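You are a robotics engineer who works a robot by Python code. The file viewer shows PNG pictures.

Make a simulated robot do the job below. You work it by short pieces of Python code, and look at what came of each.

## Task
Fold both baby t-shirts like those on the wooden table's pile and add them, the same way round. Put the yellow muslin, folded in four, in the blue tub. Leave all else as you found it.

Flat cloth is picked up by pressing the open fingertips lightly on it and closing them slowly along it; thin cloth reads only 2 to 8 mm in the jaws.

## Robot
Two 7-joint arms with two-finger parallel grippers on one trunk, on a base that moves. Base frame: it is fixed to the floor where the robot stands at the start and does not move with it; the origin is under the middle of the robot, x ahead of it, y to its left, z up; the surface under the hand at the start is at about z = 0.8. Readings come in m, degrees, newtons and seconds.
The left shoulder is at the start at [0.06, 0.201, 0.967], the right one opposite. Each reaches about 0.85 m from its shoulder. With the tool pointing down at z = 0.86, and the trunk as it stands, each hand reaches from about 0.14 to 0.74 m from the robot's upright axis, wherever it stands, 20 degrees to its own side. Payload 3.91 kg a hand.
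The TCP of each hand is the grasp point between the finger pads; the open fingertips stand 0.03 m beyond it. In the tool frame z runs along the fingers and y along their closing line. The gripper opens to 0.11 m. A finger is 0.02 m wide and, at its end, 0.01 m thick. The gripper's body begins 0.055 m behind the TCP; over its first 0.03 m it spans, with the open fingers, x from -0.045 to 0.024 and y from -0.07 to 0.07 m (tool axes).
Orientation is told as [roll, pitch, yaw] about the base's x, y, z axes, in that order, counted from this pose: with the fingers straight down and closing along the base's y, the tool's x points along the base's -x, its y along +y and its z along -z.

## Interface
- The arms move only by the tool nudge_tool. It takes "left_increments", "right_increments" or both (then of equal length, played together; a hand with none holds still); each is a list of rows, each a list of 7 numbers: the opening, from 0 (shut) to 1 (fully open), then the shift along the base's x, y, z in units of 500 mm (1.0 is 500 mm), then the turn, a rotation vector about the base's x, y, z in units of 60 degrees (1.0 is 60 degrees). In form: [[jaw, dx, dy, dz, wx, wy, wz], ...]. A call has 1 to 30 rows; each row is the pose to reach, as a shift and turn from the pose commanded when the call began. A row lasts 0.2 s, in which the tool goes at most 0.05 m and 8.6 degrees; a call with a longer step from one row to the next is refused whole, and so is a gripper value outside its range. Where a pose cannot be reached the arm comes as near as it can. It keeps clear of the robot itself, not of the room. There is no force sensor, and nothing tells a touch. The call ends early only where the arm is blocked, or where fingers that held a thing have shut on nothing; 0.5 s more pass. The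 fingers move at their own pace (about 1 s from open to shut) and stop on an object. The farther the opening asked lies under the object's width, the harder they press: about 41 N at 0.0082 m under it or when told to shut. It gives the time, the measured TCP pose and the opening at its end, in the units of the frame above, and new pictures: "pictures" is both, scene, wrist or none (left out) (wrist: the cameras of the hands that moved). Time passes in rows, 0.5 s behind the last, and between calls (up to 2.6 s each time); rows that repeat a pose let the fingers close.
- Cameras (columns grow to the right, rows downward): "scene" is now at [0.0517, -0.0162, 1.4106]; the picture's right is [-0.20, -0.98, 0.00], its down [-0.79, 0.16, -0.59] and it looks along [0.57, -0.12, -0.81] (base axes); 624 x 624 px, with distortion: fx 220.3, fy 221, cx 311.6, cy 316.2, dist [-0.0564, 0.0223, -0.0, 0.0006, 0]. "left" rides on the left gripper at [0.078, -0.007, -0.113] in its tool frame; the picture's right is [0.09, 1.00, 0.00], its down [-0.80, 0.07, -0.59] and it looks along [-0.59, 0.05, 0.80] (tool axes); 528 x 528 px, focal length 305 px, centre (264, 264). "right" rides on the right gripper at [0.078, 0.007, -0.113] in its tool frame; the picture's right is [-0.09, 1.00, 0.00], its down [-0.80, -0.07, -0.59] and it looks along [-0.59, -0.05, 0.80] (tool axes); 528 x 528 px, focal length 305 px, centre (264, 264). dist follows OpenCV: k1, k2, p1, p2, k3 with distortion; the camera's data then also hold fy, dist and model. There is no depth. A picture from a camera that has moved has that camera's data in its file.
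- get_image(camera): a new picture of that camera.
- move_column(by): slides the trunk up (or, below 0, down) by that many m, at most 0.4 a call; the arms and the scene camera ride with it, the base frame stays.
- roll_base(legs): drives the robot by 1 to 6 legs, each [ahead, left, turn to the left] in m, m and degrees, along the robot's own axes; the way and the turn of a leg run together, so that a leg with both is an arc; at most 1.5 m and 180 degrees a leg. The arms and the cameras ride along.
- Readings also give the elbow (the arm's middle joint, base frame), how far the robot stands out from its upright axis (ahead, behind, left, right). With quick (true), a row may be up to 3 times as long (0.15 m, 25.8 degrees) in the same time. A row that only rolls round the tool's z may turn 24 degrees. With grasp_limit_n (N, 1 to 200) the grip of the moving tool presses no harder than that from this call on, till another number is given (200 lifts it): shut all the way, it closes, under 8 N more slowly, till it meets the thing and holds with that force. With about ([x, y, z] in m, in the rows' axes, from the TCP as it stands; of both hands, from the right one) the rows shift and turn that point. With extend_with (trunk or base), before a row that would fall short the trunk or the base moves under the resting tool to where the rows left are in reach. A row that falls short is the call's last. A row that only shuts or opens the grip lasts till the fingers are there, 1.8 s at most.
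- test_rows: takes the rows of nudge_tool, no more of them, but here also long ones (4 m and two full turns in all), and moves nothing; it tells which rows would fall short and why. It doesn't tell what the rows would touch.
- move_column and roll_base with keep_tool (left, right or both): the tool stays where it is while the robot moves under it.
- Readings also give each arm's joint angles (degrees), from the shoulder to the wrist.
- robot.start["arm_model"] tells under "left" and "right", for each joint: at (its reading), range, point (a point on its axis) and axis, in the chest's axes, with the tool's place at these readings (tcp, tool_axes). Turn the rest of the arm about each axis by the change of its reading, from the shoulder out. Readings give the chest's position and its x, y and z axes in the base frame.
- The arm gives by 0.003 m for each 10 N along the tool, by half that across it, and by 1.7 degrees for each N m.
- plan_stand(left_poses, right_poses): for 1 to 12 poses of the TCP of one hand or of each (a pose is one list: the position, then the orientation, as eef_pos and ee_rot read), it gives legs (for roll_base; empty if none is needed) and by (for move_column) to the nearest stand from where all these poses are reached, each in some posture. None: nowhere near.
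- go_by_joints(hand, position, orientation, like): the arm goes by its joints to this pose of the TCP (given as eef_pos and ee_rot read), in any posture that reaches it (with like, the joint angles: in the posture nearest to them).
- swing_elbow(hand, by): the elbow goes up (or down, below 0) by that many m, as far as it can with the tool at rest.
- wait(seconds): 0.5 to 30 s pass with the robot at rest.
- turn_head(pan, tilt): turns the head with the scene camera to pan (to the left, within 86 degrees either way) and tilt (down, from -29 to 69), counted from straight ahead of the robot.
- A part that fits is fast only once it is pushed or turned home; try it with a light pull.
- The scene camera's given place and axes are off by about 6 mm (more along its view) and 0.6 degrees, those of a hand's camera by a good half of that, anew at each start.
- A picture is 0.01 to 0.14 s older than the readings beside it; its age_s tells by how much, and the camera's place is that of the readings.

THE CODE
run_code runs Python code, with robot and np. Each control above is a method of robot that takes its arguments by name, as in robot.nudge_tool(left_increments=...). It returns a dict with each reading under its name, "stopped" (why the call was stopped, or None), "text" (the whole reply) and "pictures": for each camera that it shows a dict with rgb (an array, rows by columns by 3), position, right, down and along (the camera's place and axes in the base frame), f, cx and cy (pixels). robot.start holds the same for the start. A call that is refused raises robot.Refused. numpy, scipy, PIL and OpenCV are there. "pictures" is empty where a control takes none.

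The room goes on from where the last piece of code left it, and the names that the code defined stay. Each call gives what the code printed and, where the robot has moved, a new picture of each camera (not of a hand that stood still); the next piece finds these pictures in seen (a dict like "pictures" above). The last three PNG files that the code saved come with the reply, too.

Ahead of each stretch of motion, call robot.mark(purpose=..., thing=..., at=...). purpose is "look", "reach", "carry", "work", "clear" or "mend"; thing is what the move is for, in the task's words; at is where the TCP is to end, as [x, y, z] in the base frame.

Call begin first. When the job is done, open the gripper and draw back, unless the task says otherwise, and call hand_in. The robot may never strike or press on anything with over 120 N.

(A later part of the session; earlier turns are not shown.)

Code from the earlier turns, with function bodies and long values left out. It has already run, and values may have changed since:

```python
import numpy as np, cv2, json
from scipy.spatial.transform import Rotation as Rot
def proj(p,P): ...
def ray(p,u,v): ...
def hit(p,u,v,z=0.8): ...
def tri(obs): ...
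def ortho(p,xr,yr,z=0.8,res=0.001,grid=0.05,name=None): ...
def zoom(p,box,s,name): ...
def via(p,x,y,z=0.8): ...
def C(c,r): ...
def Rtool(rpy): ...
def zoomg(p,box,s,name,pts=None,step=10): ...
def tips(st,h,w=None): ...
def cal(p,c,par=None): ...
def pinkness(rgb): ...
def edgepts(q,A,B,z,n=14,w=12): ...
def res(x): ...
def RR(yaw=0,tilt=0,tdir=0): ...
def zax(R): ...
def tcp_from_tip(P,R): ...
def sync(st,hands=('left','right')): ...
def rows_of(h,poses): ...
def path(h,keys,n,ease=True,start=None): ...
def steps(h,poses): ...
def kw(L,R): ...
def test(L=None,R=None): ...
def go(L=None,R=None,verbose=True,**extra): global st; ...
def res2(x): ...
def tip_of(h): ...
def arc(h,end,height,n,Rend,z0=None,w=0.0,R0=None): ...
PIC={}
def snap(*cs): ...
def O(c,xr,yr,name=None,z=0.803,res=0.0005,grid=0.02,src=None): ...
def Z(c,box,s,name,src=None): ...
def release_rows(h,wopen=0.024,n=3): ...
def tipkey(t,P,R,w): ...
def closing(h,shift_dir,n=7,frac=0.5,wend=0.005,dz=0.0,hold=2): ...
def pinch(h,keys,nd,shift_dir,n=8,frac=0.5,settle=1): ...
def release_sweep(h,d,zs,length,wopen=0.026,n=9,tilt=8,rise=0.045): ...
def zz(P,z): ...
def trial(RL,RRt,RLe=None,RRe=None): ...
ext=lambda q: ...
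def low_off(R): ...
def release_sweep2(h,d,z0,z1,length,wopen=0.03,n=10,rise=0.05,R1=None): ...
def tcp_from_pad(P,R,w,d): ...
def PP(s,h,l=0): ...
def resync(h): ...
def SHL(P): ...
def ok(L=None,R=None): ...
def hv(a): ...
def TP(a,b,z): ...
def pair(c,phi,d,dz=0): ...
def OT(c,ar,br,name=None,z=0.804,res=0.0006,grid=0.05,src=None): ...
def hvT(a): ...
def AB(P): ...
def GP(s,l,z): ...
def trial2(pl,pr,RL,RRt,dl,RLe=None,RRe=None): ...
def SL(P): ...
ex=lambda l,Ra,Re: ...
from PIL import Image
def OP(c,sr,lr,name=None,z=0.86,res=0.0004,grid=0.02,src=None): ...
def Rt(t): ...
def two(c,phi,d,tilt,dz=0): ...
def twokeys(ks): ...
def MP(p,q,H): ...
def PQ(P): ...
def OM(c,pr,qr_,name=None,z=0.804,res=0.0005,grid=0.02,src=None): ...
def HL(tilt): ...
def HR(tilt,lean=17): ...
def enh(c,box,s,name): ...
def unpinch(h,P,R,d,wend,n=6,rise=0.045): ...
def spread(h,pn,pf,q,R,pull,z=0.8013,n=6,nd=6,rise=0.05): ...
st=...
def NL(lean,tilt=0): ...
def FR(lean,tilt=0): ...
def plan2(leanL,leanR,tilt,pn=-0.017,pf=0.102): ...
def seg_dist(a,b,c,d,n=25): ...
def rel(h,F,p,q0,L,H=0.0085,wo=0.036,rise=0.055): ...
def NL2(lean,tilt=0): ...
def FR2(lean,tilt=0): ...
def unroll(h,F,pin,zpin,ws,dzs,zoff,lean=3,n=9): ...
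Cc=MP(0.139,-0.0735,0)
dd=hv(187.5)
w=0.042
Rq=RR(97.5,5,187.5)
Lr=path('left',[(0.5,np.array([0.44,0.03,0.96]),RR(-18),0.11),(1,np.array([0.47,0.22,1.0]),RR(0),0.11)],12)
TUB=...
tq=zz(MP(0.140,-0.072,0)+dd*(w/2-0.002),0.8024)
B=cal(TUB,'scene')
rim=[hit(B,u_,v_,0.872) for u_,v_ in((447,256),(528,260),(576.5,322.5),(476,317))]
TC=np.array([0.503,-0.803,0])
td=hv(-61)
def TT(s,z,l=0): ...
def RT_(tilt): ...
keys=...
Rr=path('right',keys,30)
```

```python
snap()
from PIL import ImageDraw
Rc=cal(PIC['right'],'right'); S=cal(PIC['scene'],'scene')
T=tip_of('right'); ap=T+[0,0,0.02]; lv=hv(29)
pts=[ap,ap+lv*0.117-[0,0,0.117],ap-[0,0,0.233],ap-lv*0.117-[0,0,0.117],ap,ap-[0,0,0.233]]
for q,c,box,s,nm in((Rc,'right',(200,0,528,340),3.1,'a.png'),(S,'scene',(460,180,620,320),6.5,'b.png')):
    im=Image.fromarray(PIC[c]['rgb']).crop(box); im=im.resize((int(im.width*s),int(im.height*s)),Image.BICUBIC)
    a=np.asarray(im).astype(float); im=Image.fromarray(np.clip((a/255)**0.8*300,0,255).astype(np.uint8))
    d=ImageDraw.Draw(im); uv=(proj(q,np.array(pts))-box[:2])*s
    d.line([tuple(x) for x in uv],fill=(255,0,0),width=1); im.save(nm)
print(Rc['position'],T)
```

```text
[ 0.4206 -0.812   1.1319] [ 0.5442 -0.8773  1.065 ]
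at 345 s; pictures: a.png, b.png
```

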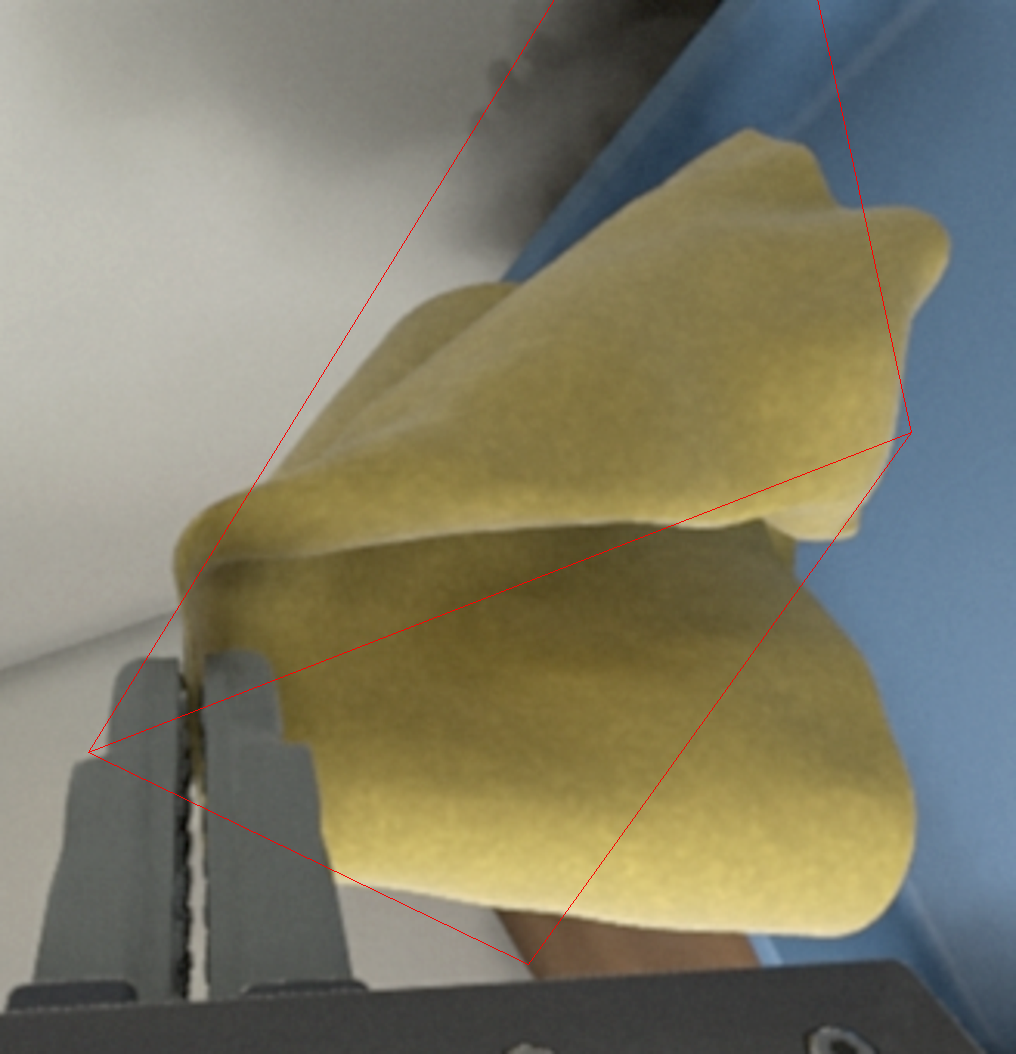

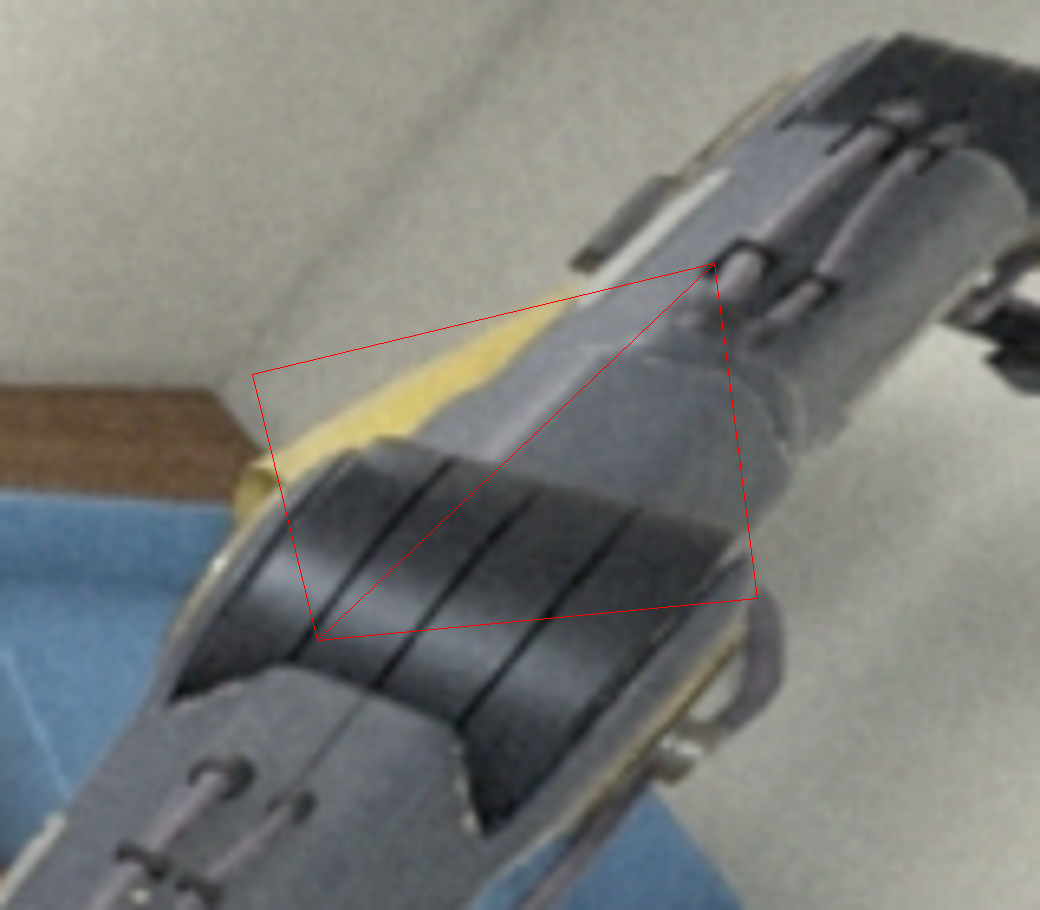

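```python
def sph(q,u_,v_,c,r):
    d=ray(q,u_,v_); o=np.asarray(q['position'])-c; b=d@o; D=b*b-(o@o-r*r)
    return [] if D<0 else [o+d*t for t in(-b-np.sqrt(D),-b+np.sqrt(D)) if t>0]
loc=lambda d: np.round([d@td,d@lv,d[2]],3).tolist()
print('cam',loc(Rc['position']-T))
for n,uv in dict(A=(442,42),B=(505,77),C=(476,172),D=(495,265),D2=(470,301),E=(358,91)).items():
    for r in(0.145,0.175,0.205): print(n,r,[loc(d) for d in sph(Rc,*uv,T,r)])
for uv in((498,252),(496,261)):
    for r in(0.145,0.175,0.205): print('scene',uv,r,[(loc(d),proj(Rc,T+d).round().tolist()) for d in sph(S,*uv,T,r)])
```

```text
cam [-0.117, -0.076, 0.067]
A 0.145 [[-0.11, -0.076, 0.056], [0.006, -0.068, -0.128]]
A 0.175 [[0.027, -0.066, -0.16]]
A 0.205 [[0.045, -0.065, -0.189]]
B 0.145 [[-0.112, -0.075, 0.054], [-0.029, -0.052, -0.132]]
B 0.175 [[-0.013, -0.047, -0.168]]
B 0.205 [[0.001, -0.043, -0.2]]
C 0.145 [[-0.112, -0.072, 0.056], [-0.026, 0.001, -0.143]]
C 0.175 [[-0.012, 0.013, -0.174]]
C 0.205 [[0.001, 0.024, -0.204]]
D 0.145 [[-0.114, -0.07, 0.056], [-0.061, 0.045, -0.124]]
D 0.175 [[-0.052, 0.064, -0.154]]
D 0.205 [[-0.044, 0.082, -0.183]]
D2 0.145 [[-0.114, -0.069, 0.057], [-0.06, 0.069, -0.112]]
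D2 0.175 [[-0.051, 0.091, -0.14]]
D2 0.205 [[-0.043, 0.112, -0.166]]
E 0.145 [[-0.109, -0.075, 0.059], [0.061, -0.041, -0.125]]
E 0.175 [[0.084, -0.037, -0.149]]
E 0.205 [[0.106, -0.033, -0.172]]
scene (498, 252) 0.145 []
scene (498, 252) 0.175 [([-0.136, 0.084, -0.071], [579.0, 459.0]), ([0.013, 0.089, -0.15], [404.0, 255.0])]
scene (498, 252) 0.205 [([-0.182, 0.082, -0.047], [737.0, 644.0]), ([0.059, 0.091, -0.174], [382.0, 228.0])]
scene (496, 261) 0.145 []
scene (496, 261) 0.175 [([-0.114, 0.072, -0.112], [572.0, 362.0]), ([-0.038, 0.073, -0.154], [471.0, 266.0])]
scene (496, 261) 0.205 [([-0.177, 0.07, -0.077], [763.0, 544.0]), ([0.024, 0.074, -0.19], [425.0, 222.0])]
at 345 s; pictures: none, as the robot has not moved
```

```python
keys=[tipkey(0.28,np.array([0.535,-0.68,1.135]),RR(42,46,-52),0),
      tipkey(0.68,np.array([0.565,-0.37,1.125]),RR(72,20,-25),0),
      tipkey(1,np.array([0.585,-0.19,1.06]),RR(90),0)]
Rr=path('right',keys,26)
RLs=RR(-90,60,-90)
Lr=path('left',[tipkey(0.5,np.array([0.535,0.13,0.965]),RR(-45,30,-90),0.10),tipkey(1,np.array([0.585,0.03,0.97]),RLs,0.09)],26)
test(Lr,Rr)
if ok(Lr,Rr):
    robot.mark(purpose='mend',thing='yellow muslin (curled while hanging)',at=[float(x) for x in Rr[-1][0]])
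    go(Lr,Rr)
    snap()
    Z('scene',(260,190,420,340),6.5,'a.png')
    print(st['right_elbow'],st['left_elbow'])
```

```text
left max step (0.0094, np.float64(5.06))
right max step (0.0372, np.float64(4.63))
every row is in reach
left pos [0.5842, 0.0555, 0.9851] err mm [-0.8  0.4  0.6] rot [0.1, -60.2, -90.0] w 0.0904 q [42.2, 84.8, 108.0, 93.2, -60.0, 74.9, -36.5]
right pos [0.585, -0.1903, 1.0891] err mm [ 0.  -0.3  0.1] rot [0.0, -0.2, 90.1] w 0.0025 q [-27.0, 24.4, -17.3, 67.2, -12.4, 93.1, -79.7]
[0.276, -0.248, 1.278] [0.402, 0.424, 0.918]
at 352 s; pictures: scene, right, left, a.png
```

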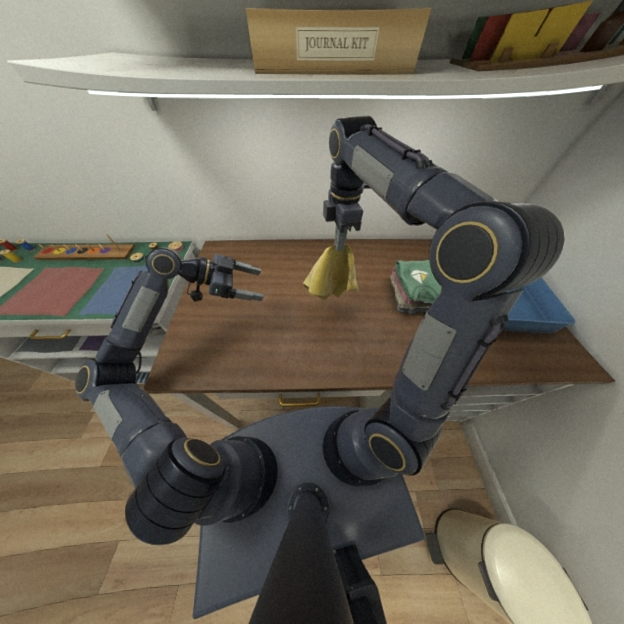

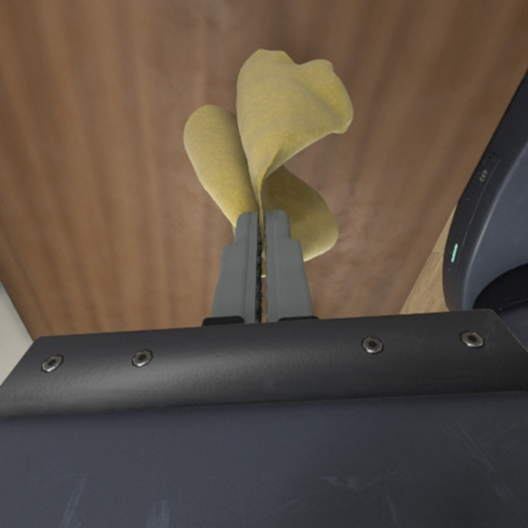

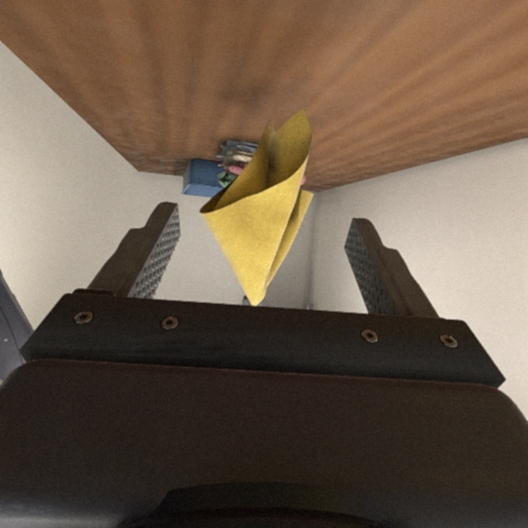

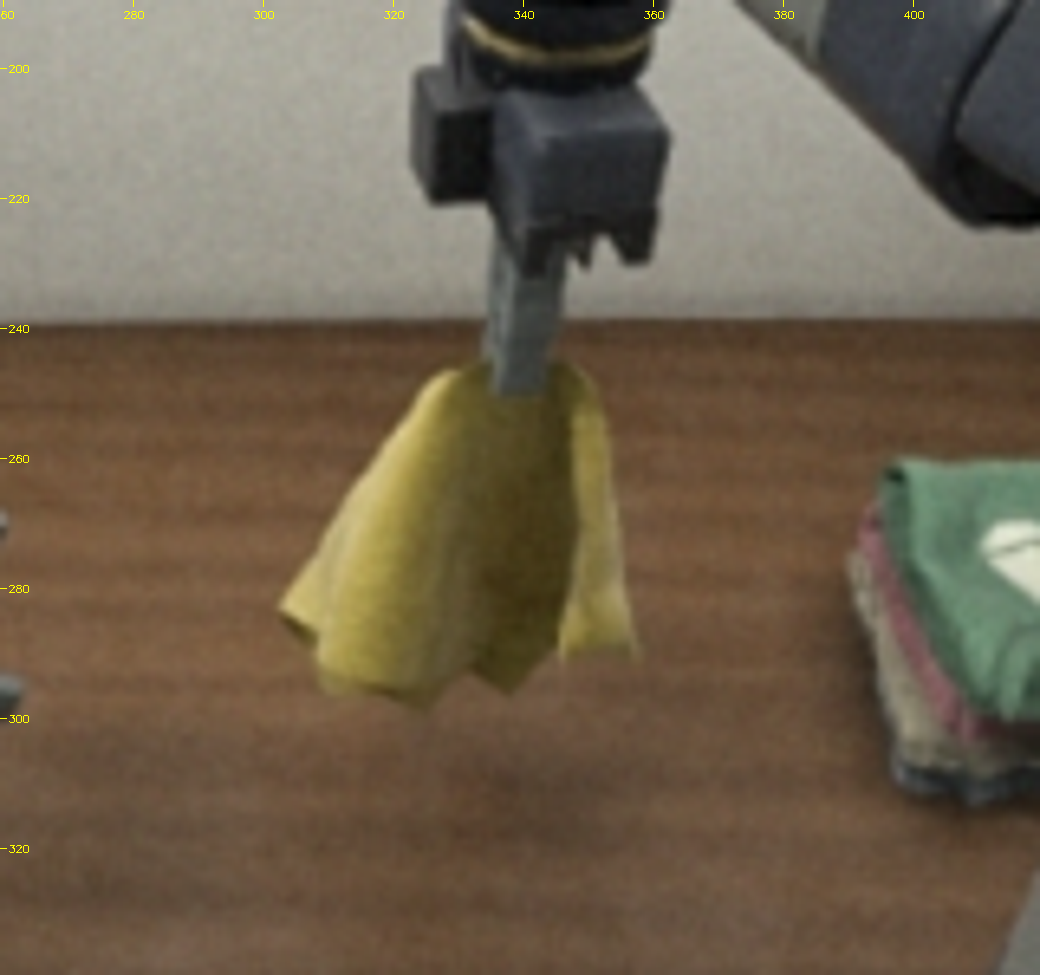

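```python
snap()
Z('left',(170,90,350,320),4.5,'a.png'); Z('right',(160,30,380,290),4,'b.png'); Z('scene',(290,235,370,310),13,'c.png')
```

```text
at 353 s; pictures: a.png, b.png, c.png
```

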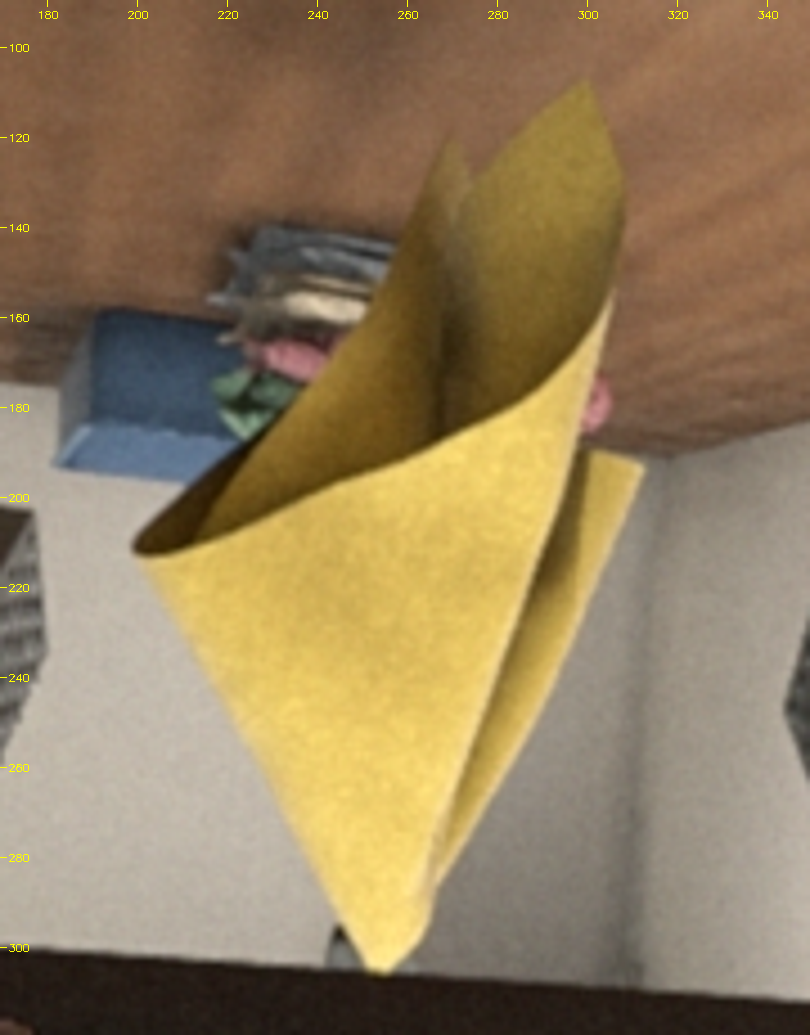

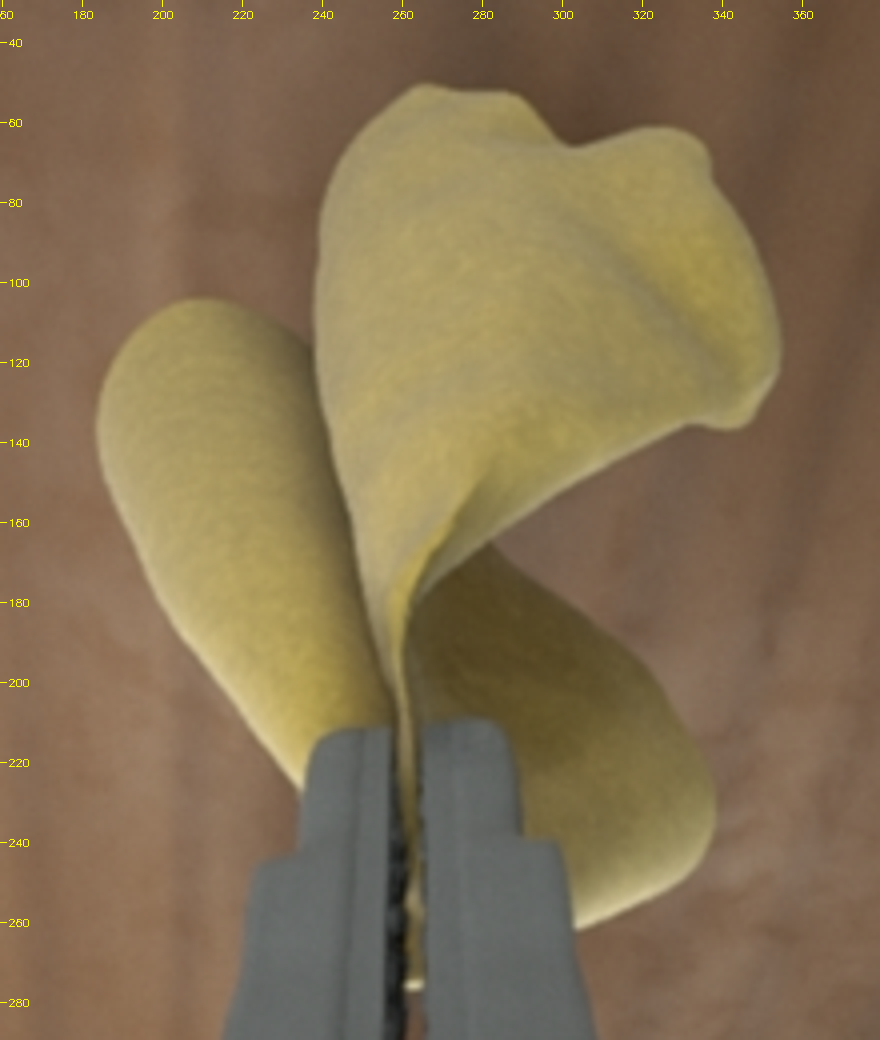

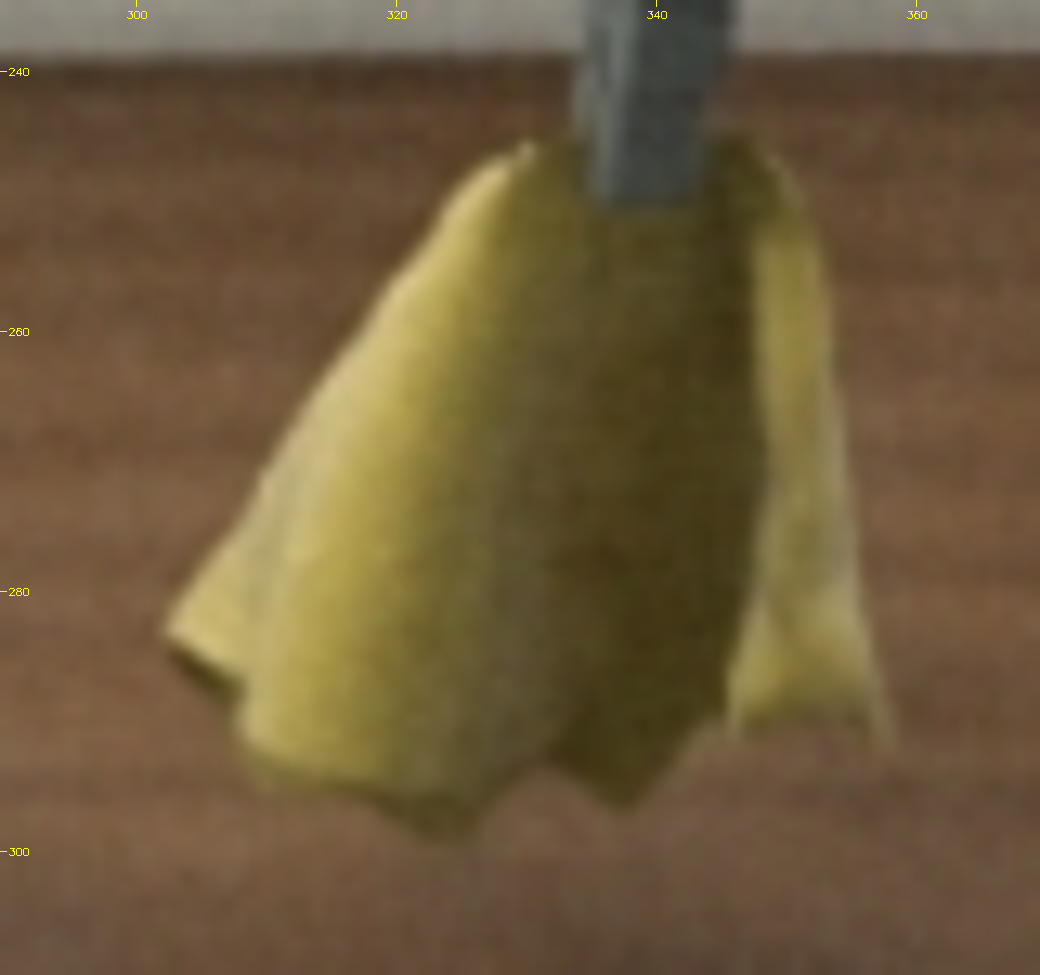

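```python
Lc=cal(PIC['left'],'left'); S=cal(PIC['scene'],'scene'); Rc=cal(PIC['right'],'right')
T=tip_of('right'); ap=T+[0,0,0.02]
for n,a,b in(('farfree',(300,107),(325,298)),('farfree2',(300,107),(337,296)),('nearfree',(269,120),(337,296)),('nearfree2',(269,120),(325,298)),('nearfold',(200,211),(309,292)),('nearfold2',(200,211),(313,295))):
    X,e=tri([(Lc,*a),(S,*b)]); print(n,(X-ap).round(3),np.linalg.norm(X-ap).round(3),e,proj(Rc,X).round())
rimL=np.array([(199,211),(204,213.5),(212,212),(225,206),(235,201.5),(245,197),(258,192),(270,186),(280,181),(290,175),(297,168),(302,160),(305,150),(308,135),(305,120),(300,107)])
for uv in rimL:
    print(uv,[( (d).round(3).tolist(),proj(S,ap+d).round().tolist()) for r in(0.165,0.18,0.2) for d in sph(Lc,*uv,ap,r)[:1]])
```

```text
farfree [ 0.034  0.015 -0.254] 0.257 [array([-2.3, -2.9]), array([ 0. , -1.2])] [234. 140.]
farfree2 [ 0.042 -0.034 -0.271] 0.276 [array([-0.2, -0.2]), array([ 0. , -0.1])] [221.  91.]
nearfree [ 0.008 -0.02  -0.24 ] 0.241 [array([3.8, 4.8]), array([-0.1,  2.1])] [253. 107.]
nearfree2 [ 0.004  0.024 -0.228] 0.23 [array([1.8, 2.2]), array([-0. ,  0.9])] [260. 153.]
nearfold [-0.056  0.092 -0.117] 0.159 [array([2.7, 2.8]), array([0. , 1.3])] [331. 257.]
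nearfold2 [-0.061  0.082 -0.121] 0.158 [array([-0.4, -0.4]), array([-0. , -0.2])] [336. 246.]
[199. 211.] [([-0.059, 0.097, -0.12], [307.0, 295.0]), ([-0.054, 0.124, -0.118], [297.0, 295.0]), ([-0.049, 0.155, -0.117], [286.0, 295.0])]
[204.  213.5] [([-0.053, 0.103, -0.117], [305.0, 293.0]), ([-0.049, 0.128, -0.117], [296.0, 293.0]), ([-0.045, 0.157, -0.115], [285.0, 293.0])]
[212. 212.] [([-0.046, 0.104, -0.119], [304.0, 292.0]), ([-0.043, 0.129, -0.118], [295.0, 292.0]), ([-0.039, 0.157, -0.117], [285.0, 292.0])]
[225. 206.] [([-0.035, 0.101, -0.126], [304.0, 290.0]), ([-0.033, 0.126, -0.124], [296.0, 291.0]), ([-0.03, 0.155, -0.122], [285.0, 291.0])]
[235.  201.5] [([-0.026, 0.097, -0.131], [305.0, 289.0]), ([-0.025, 0.123, -0.129], [296.0, 290.0]), ([-0.023, 0.153, -0.126], [286.0, 290.0])]
[245. 197.] [([-0.017, 0.091, -0.136], [307.0, 288.0]), ([-0.017, 0.12, -0.134], [297.0, 288.0]), ([-0.016, 0.151, -0.13], [286.0, 289.0])]
[258. 192.] [([-0.005, 0.082, -0.143], [309.0, 286.0]), ([-0.006, 0.114, -0.139], [298.0, 287.0]), ([-0.006, 0.147, -0.135], [287.0, 288.0])]
[270. 186.] [([0.007, 0.063, -0.152], [314.0, 284.0]), ([0.005, 0.104, -0.147], [301.0, 285.0]), ([0.003, 0.141, -0.141], [289.0, 287.0])]
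[280. 181.] [([0.014, 0.093, -0.154], [304.0, 284.0]), ([0.011, 0.135, -0.147], [291.0, 286.0])]
[290. 175.] [([0.026, 0.069, -0.164], [311.0, 283.0]), ([0.02, 0.126, -0.154], [293.0, 285.0])]
[297. 168.] [([0.027, 0.113, -0.163], [297.0, 284.0])]
[302. 160.] [([0.033, 0.091, -0.175], [304.0, 285.0])]
[305. 150.] []
[308. 135.] []
[305. 120.] []
[300. 107.] []
at 353 s; pictures: none, as the robot has not moved
```

```python
rot=Rot.from_euler('z',-45,degrees=True)
T2=np.array([0.565,-0.17,1.08]); ap2=T2+[0,0,0.02]
cdir=rot.apply(np.array([-0.06,0.087,-0.12])/np.linalg.norm([-0.06,0.087,-0.12])); bdir=rot.apply([0.778,-0.253,-0.574]); bdir-=cdir*(bdir@cdir); bdir/=np.linalg.norm(bdir)
def frameR(x,z):
    y=np.cross(z,x); return Rot.from_matrix(np.stack([x,y,z],1)@np.diag([-1,1,-1.]))
RD=frameR(cdir,bdir); print(zax(RD),bdir,RD.as_euler('xyz',degrees=True))
Dp=ap2+cdir*0.143
Rr=path('right',[tipkey(1,T2,RR(45),0)],12)
Lr=path('left',[tipkey(1,Dp-bdir*0.045,RD,0.065)],12)
print(Dp,tip_of('left'))
if ok(Lr,Rr):
    robot.mark(purpose='mend',thing='yellow muslin (other end of the crease)',at=[float(x) for x in Lr[-1][0]])
    go(Lr,Rr); print(st['left_elbow'])
    snap()
    Z('left',(140,60,400,320),4,'a.png'); Z('right',(160,30,380,320),3.6,'b.png'); Z('scene',(270,220,370,310),10,'c.png')
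```

```text
[ 0.3713 -0.7302 -0.5735] [ 0.3713 -0.7302 -0.5735] [  29.8103  -48.6298 -100.4077]
[ 0.5821 -0.077   0.9927] [0.585 0.03  0.97 ]
left pos [0.5533, -0.0236, 1.036] err mm [-1.3 -0.6  0.9] rot [30.0, -48.8, -100.6] w 0.0667 q [33.3, 67.4, 102.4, 108.6, -82.9, 59.8, -8.1]
right pos [0.5646, -0.1705, 1.1088] err mm [-0.4 -0.5 -0.2] rot [0.3, 0.2, 45.3] w 0.0025 q [-35.2, 23.0, -23.6, 67.7, -10.5, 95.7, -33.0]
[0.414, 0.406, 1.03]
at 356 s; pictures: scene, right, left, a.png, b.png, c.png
```

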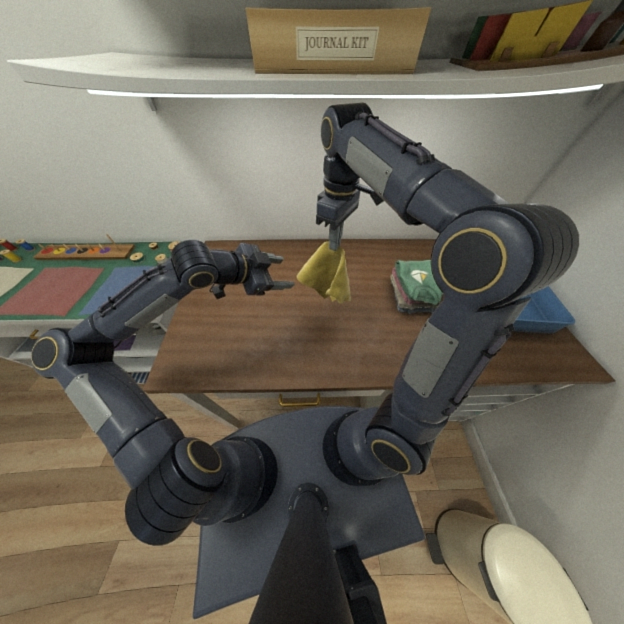

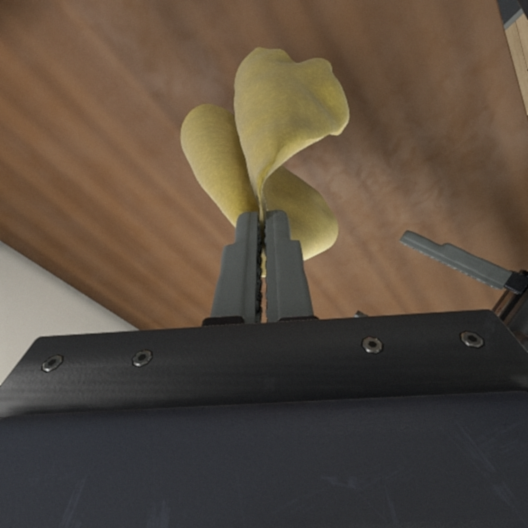

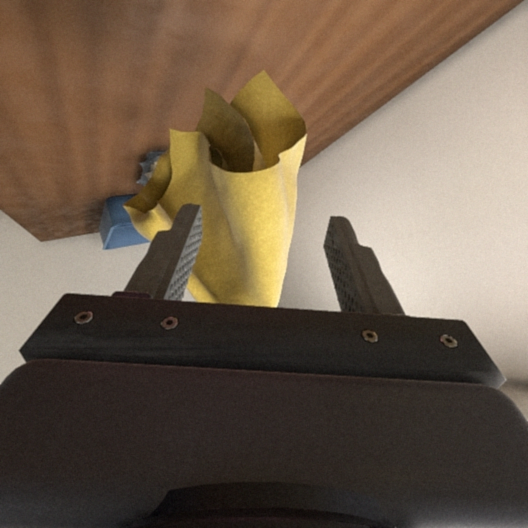

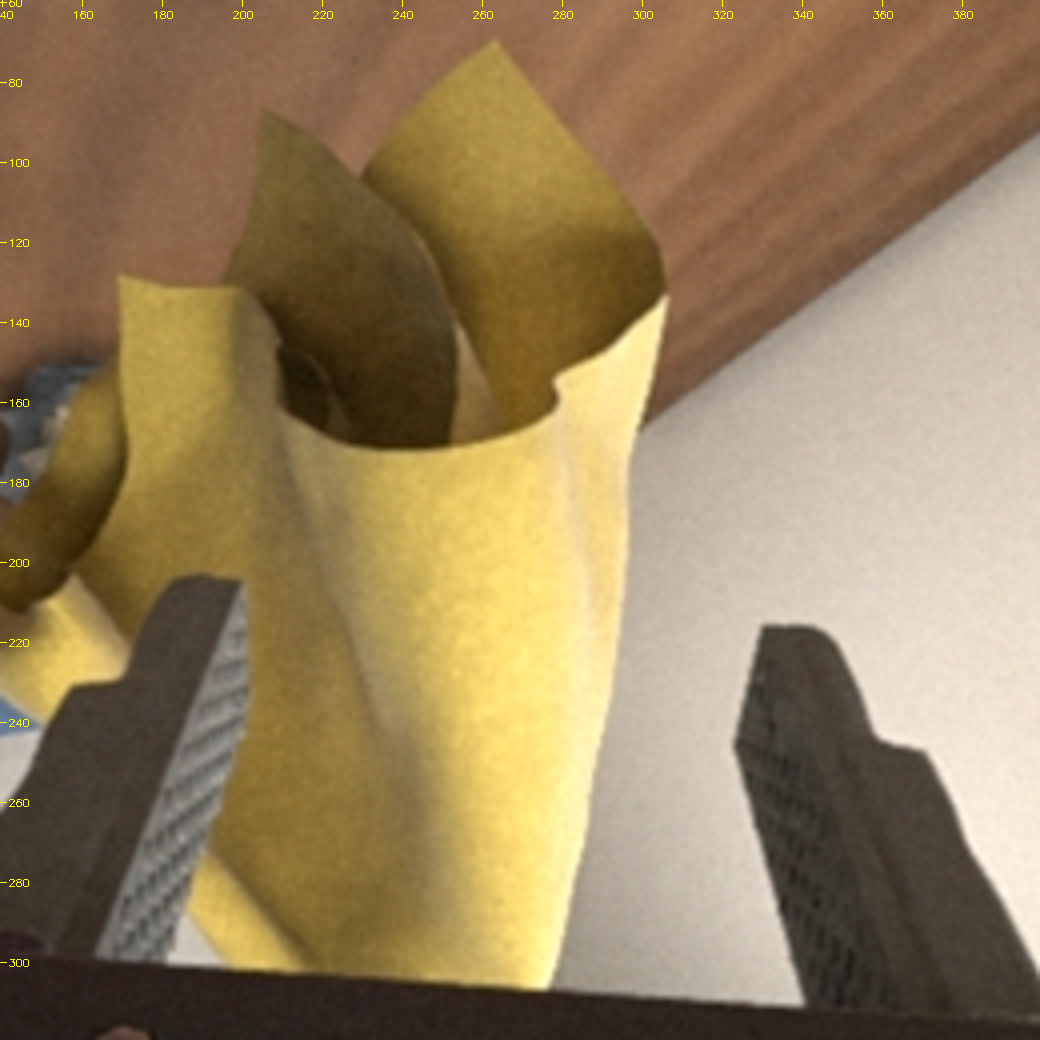

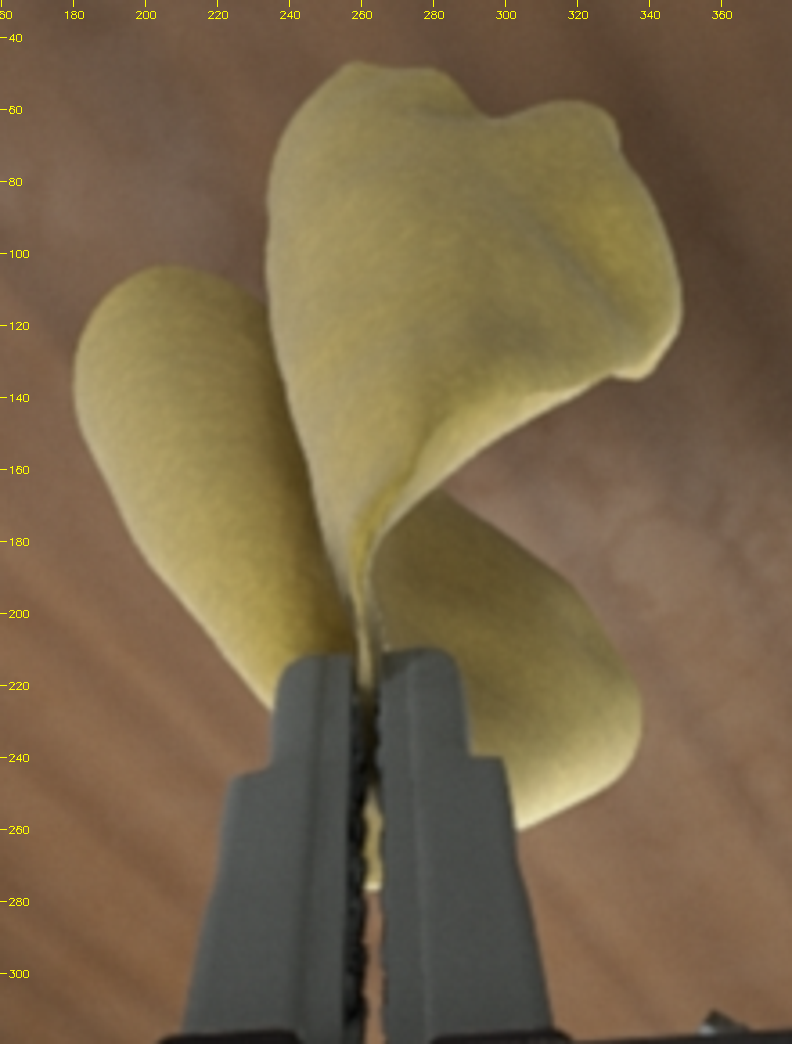

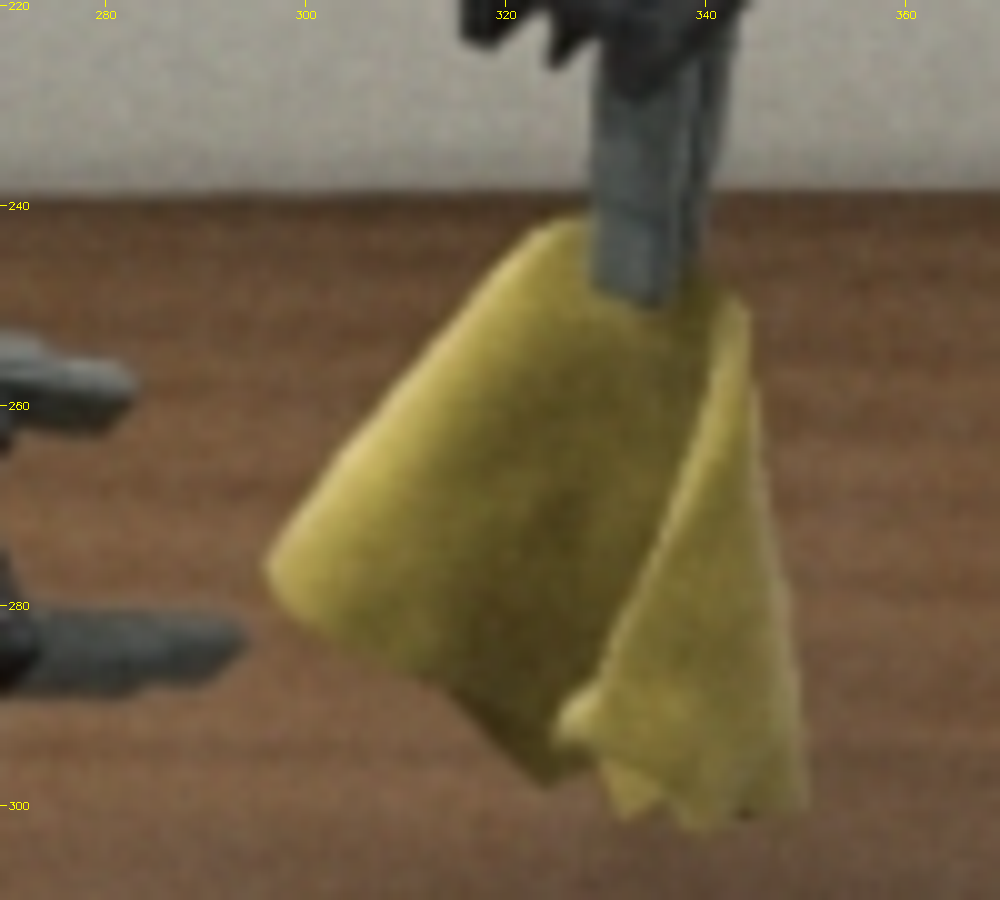

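```python
def moved(q):
    r=dict(q); r['position']=T2+rot.apply(np.asarray(q['position'])-T)
    for k in('right','down','along'): r[k]=rot.apply(q[k])
    return r
L0=moved(Lc); S_0=moved(S); L1=cal(PIC['left'],'left'); S1=cal(PIC['scene'],'scene')
for n,ob in(('c4',[(L0,300,107),(L1,263,70)]),('cdark',[(L0,269,120),(L1,205,87)]),('c1',[(L1,169,128),(S1,324,298)])):
    X,e=tri(ob); print(n,(X-ap2).round(3),np.linalg.norm(X-ap2).round(3),e,'S1',proj(S1,X).round(),'L0',proj(L0,X).round())
def dens(P,n=300):
    P=np.array(P,float); d=np.r_[0,np.cumsum(np.linalg.norm(np.diff(P,axis=0),axis=1))]; t=np.linspace(0,d[-1],n); return np.stack([np.interp(t,d,P[:,i]) for i in(0,1)],1)
old=dens([(269,120),(263,138),(254,160),(240,175),(222,190),(206,203),(199,211),(204,213.5),(212,212),(225,206),(245,197),(270,186),(290,175),(302,160),(305,150),(308,135),(305,120),(300,107)])
new=[(263,70),(280,91),(295,109),(305,125),(306,134),(296,143),(286,149),(278,155),(279,160),(270,166),(256,170),(240,171.5),(224,169),(210,162),(209,146),(204,135),(197,131),(183,131),(169,128)]
for uv in new:
    d=ray(L1,*uv); ts=np.linspace(0.12,0.42,600); P=L1['position']+ts[:,None]*d
    pr=proj(L0,P); e=np.linalg.norm(pr[:,None]-old[None],axis=2).min(1)
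    idx=[i for i in range(1,599) if e[i]<=e[i-1] and e[i]<e[i+1] and e[i]<3.5]
    print(uv,[((P[i]-ap2).round(3).tolist(),round(float(np.linalg.norm(P[i]-ap2)),3)) for i in idx[:4]])
```

```text
c4 [ 0.068  0.025 -0.232] 0.243 [array([-0.2, -0.6]), array([0.1, 0.8])] S1 [316. 287.] L0 [300. 106.]
cdark [ 0.014  0.011 -0.232] 0.233 [array([0.2, 0.7]), array([-0.3, -1. ])] S1 [324. 298.] L0 [269. 121.]
c1 [-0.025  0.024 -0.189] 0.192 [array([4.1, 3. ]), array([-0.1,  1.3])] S1 [324. 299.] L0 [236. 160.]
(263, 70) [([0.054, 0.055, -0.213], 0.227), ([0.068, 0.026, -0.233], 0.244)]
(280, 91) [([0.058, 0.067, -0.188], 0.207), ([0.079, 0.026, -0.211], 0.227)]
(295, 109) [([0.059, 0.08, -0.165], 0.193), ([0.06, 0.08, -0.166], 0.193), ([0.085, 0.033, -0.19], 0.21)]
(305, 125) [([0.053, 0.099, -0.144], 0.183), ([0.053, 0.099, -0.144], 0.183), ([0.085, 0.043, -0.169], 0.194)]
(306, 134) [([0.047, 0.107, -0.135], 0.179), ([0.048, 0.106, -0.135], 0.178), ([0.079, 0.051, -0.158], 0.184), ([0.08, 0.05, -0.159], 0.184)]
(296, 143) [([0.039, 0.108, -0.13], 0.173), ([0.063, 0.06, -0.148], 0.172), ([0.064, 0.059, -0.149], 0.172), ([0.064, 0.059, -0.149], 0.172)]
(286, 149) [([0.032, 0.105, -0.128], 0.169), ([0.052, 0.062, -0.144], 0.165), ([0.053, 0.061, -0.144], 0.165), ([0.053, 0.06, -0.145], 0.166)]
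(278, 155) [([0.026, 0.104, -0.125], 0.165), ([0.042, 0.068, -0.138], 0.16), ([0.042, 0.068, -0.138], 0.16), ([0.043, 0.067, -0.139], 0.16)]
(279, 160) [([0.025, 0.107, -0.121], 0.164), ([0.036, 0.08, -0.13], 0.157), ([0.037, 0.079, -0.131], 0.157), ([0.037, 0.078, -0.131], 0.157)]
(270, 166) [([0.019, 0.103, -0.12], 0.159), ([0.021, 0.099, -0.121], 0.158), ([0.021, 0.098, -0.121], 0.158), ([0.022, 0.097, -0.122], 0.157)]
(256, 170) [([0.011, 0.099, -0.12], 0.156), ([0.013, 0.093, -0.122], 0.154), ([0.014, 0.092, -0.122], 0.154), ([0.019, 0.075, -0.128], 0.149)]
(240, 171.5) [([0.003, 0.09, -0.124], 0.153), ([0.012, 0.059, -0.134], 0.147), ([0.013, 0.056, -0.135], 0.147), ([0.013, 0.056, -0.135], 0.147)]
(224, 169) [([-0.004, 0.079, -0.131], 0.153), ([-0.004, 0.078, -0.131], 0.153), ([0.009, 0.022, -0.151], 0.152), ([0.01, 0.018, -0.152], 0.153)]
(210, 162) [([-0.009, 0.06, -0.144], 0.157), ([-0.008, 0.059, -0.145], 0.157), ([0.01, -0.037, -0.181], 0.185), ([0.011, -0.04, -0.182], 0.186)]
(209, 146) [([-0.002, 0.04, -0.165], 0.17), ([-0.002, 0.039, -0.165], 0.17), ([-0.002, 0.038, -0.166], 0.17), ([0.017, -0.055, -0.205], 0.213)]
(204, 135) [([-0.0, 0.023, -0.182], 0.183), ([-0.0, 0.022, -0.182], 0.184), ([0.016, -0.06, -0.221], 0.229)]
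(197, 131) [([-0.003, 0.013, -0.191], 0.192), ([0.011, -0.069, -0.23], 0.241)]
(183, 131) [([-0.014, 0.001, -0.199], 0.199), ([-0.002, -0.088, -0.242], 0.257)]
(169, 128) [([-0.024, -0.013, -0.21], 0.212)]
at 356 s; pictures: none, as the robot has not moved
```

```python
old2=dens([(269,120),(273,135),(270,150),(268,165),(267,186)])
for uv in[(205,87),(228,102),(245,119),(251,135),(253,150),(252,169),(222,165),(218,150)]:
    d=ray(L1,*uv); ts=np.linspace(0.14,0.40,600); P=L1['position']+ts[:,None]*d
    pr=proj(L0,P); e=np.linalg.norm(pr[:,None]-old2[None],axis=2).min(1); i=e.argmin()
    print(uv,(P[i]-ap2).round(3),np.linalg.norm(P[i]-ap2).round(3),e[i].round(1),pr[i].round())
a=np.asarray(Image.fromarray(PIC['left']['rgb']).crop((190,110,310,190)).resize((1080,720),Image.BICUBIC)).astype(float)
Image.fromarray(np.clip((a/255)**0.5*330,0,255).astype(np.uint8)).save('a.png')
a=np.asarray(Image.fromarray(Lc['rgb']).crop((190,100,320,220)).resize((1040,960),Image.BICUBIC)).astype(float)
Image.fromarray(np.clip((a/255)**0.6*320,0,255).astype(np.uint8)).save('b.png')
```

```text
(205, 87) [ 0.015  0.011 -0.231] 0.232 0.1 [269. 121.]
(228, 102) [ 0.029  0.02  -0.21 ] 0.213 0.1 [273. 136.]
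(245, 119) [ 0.037  0.031 -0.187] 0.193 0.2 [270. 154.]
(251, 135) [ 0.038  0.033 -0.172] 0.179 0.2 [268. 169.]
(253, 150) [ 0.037  0.031 -0.159] 0.167 0.0 [267. 181.]
(252, 169) [ 0.034  0.023 -0.146] 0.151 9.2 [269. 195.]
(222, 165) [ 0.012  0.005 -0.16 ] 0.161 0.1 [267. 185.]
(218, 150) [ 0.012  0.005 -0.175] 0.175 0.0 [268. 173.]
at 356 s; pictures: a.png, b.png
```

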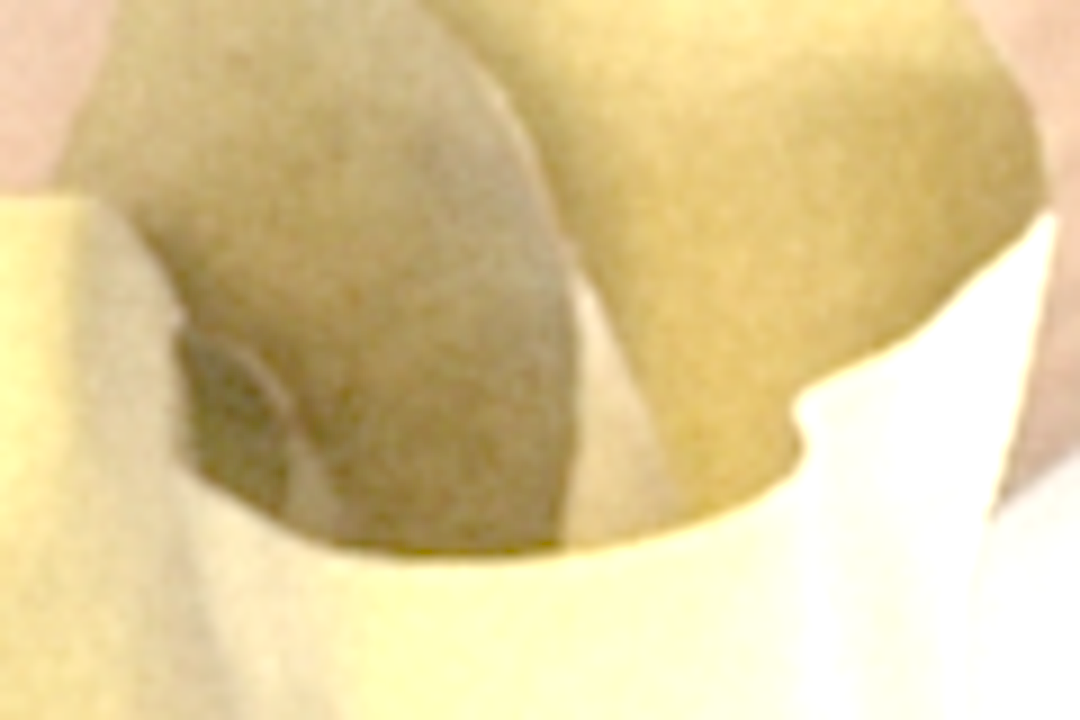

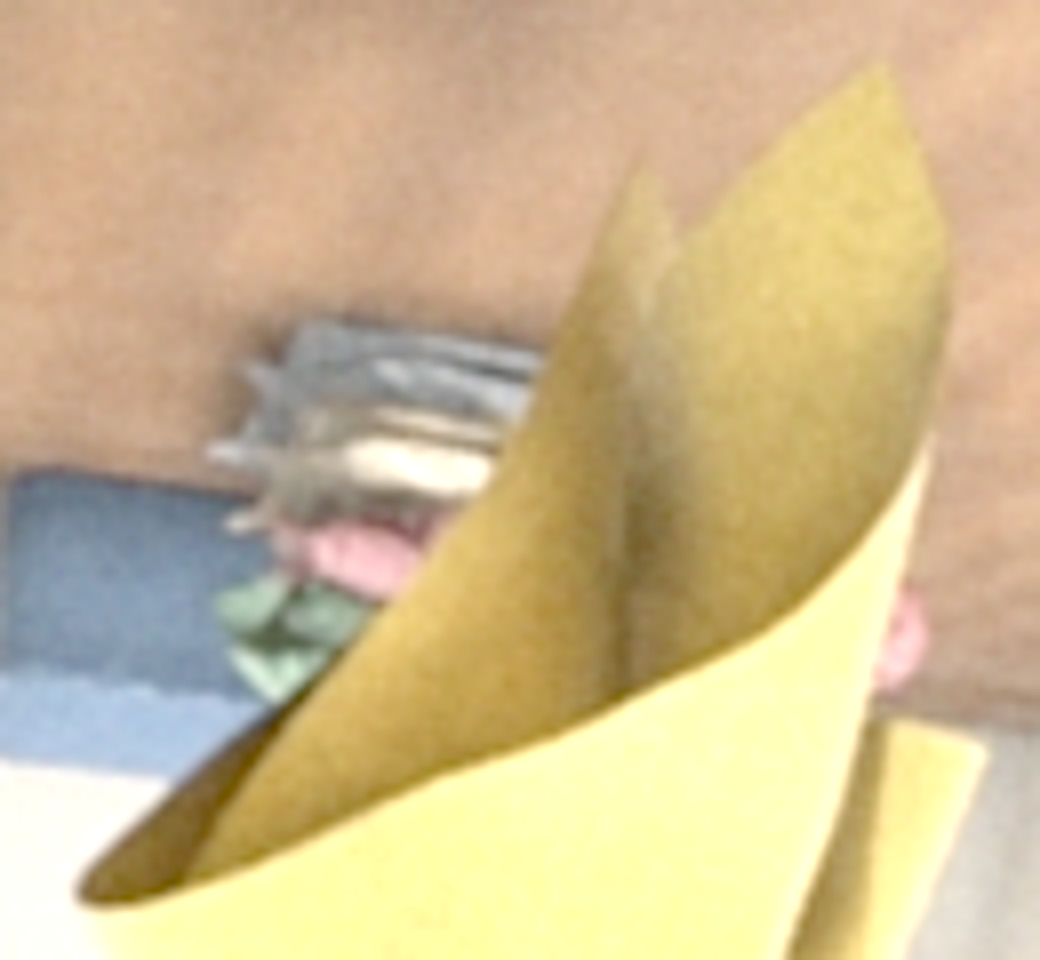

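```python
c2=np.array([0.018,0.099,-0.121]); c2/=np.linalg.norm(c2)
b2=np.array([0.12,-0.775,-0.612]); b2-=c2*(b2@c2); b2/=np.linalg.norm(b2)
RD2=frameR(c2,b2); Dp2=ap2+c2*0.128
Lr=pinch('left',[tipkey(0.5,Dp2-b2*0.012,RD2,0.075),tipkey(1,Dp2+b2*0.03,RD2,0.075)],7,b2*0,n=8,frac=0,settle=0)
if ok(Lr,None):
    robot.mark(purpose='mend',thing='yellow muslin (other end of the crease)',at=[float(x) for x in Lr[-1][0]])
    go(Lr,None); print(st['left_elbow'])
    snap()
    Z('left',(140,20,400,320),3.4,'a.png'); Z('scene',(270,220,370,310),10,'c.png')
```

```text
left pos [0.5789, -0.0909, 1.0017] err mm [-0.9 -0.6  0.7] rot [14.9, -50.4, -100.5] w 0.0032 q [20.8, 77.1, 96.5, 92.1, -74.3, 63.7, -22.5]
[0.461, 0.336, 0.9979]
at 363 s; pictures: scene, left, a.png, c.png
```

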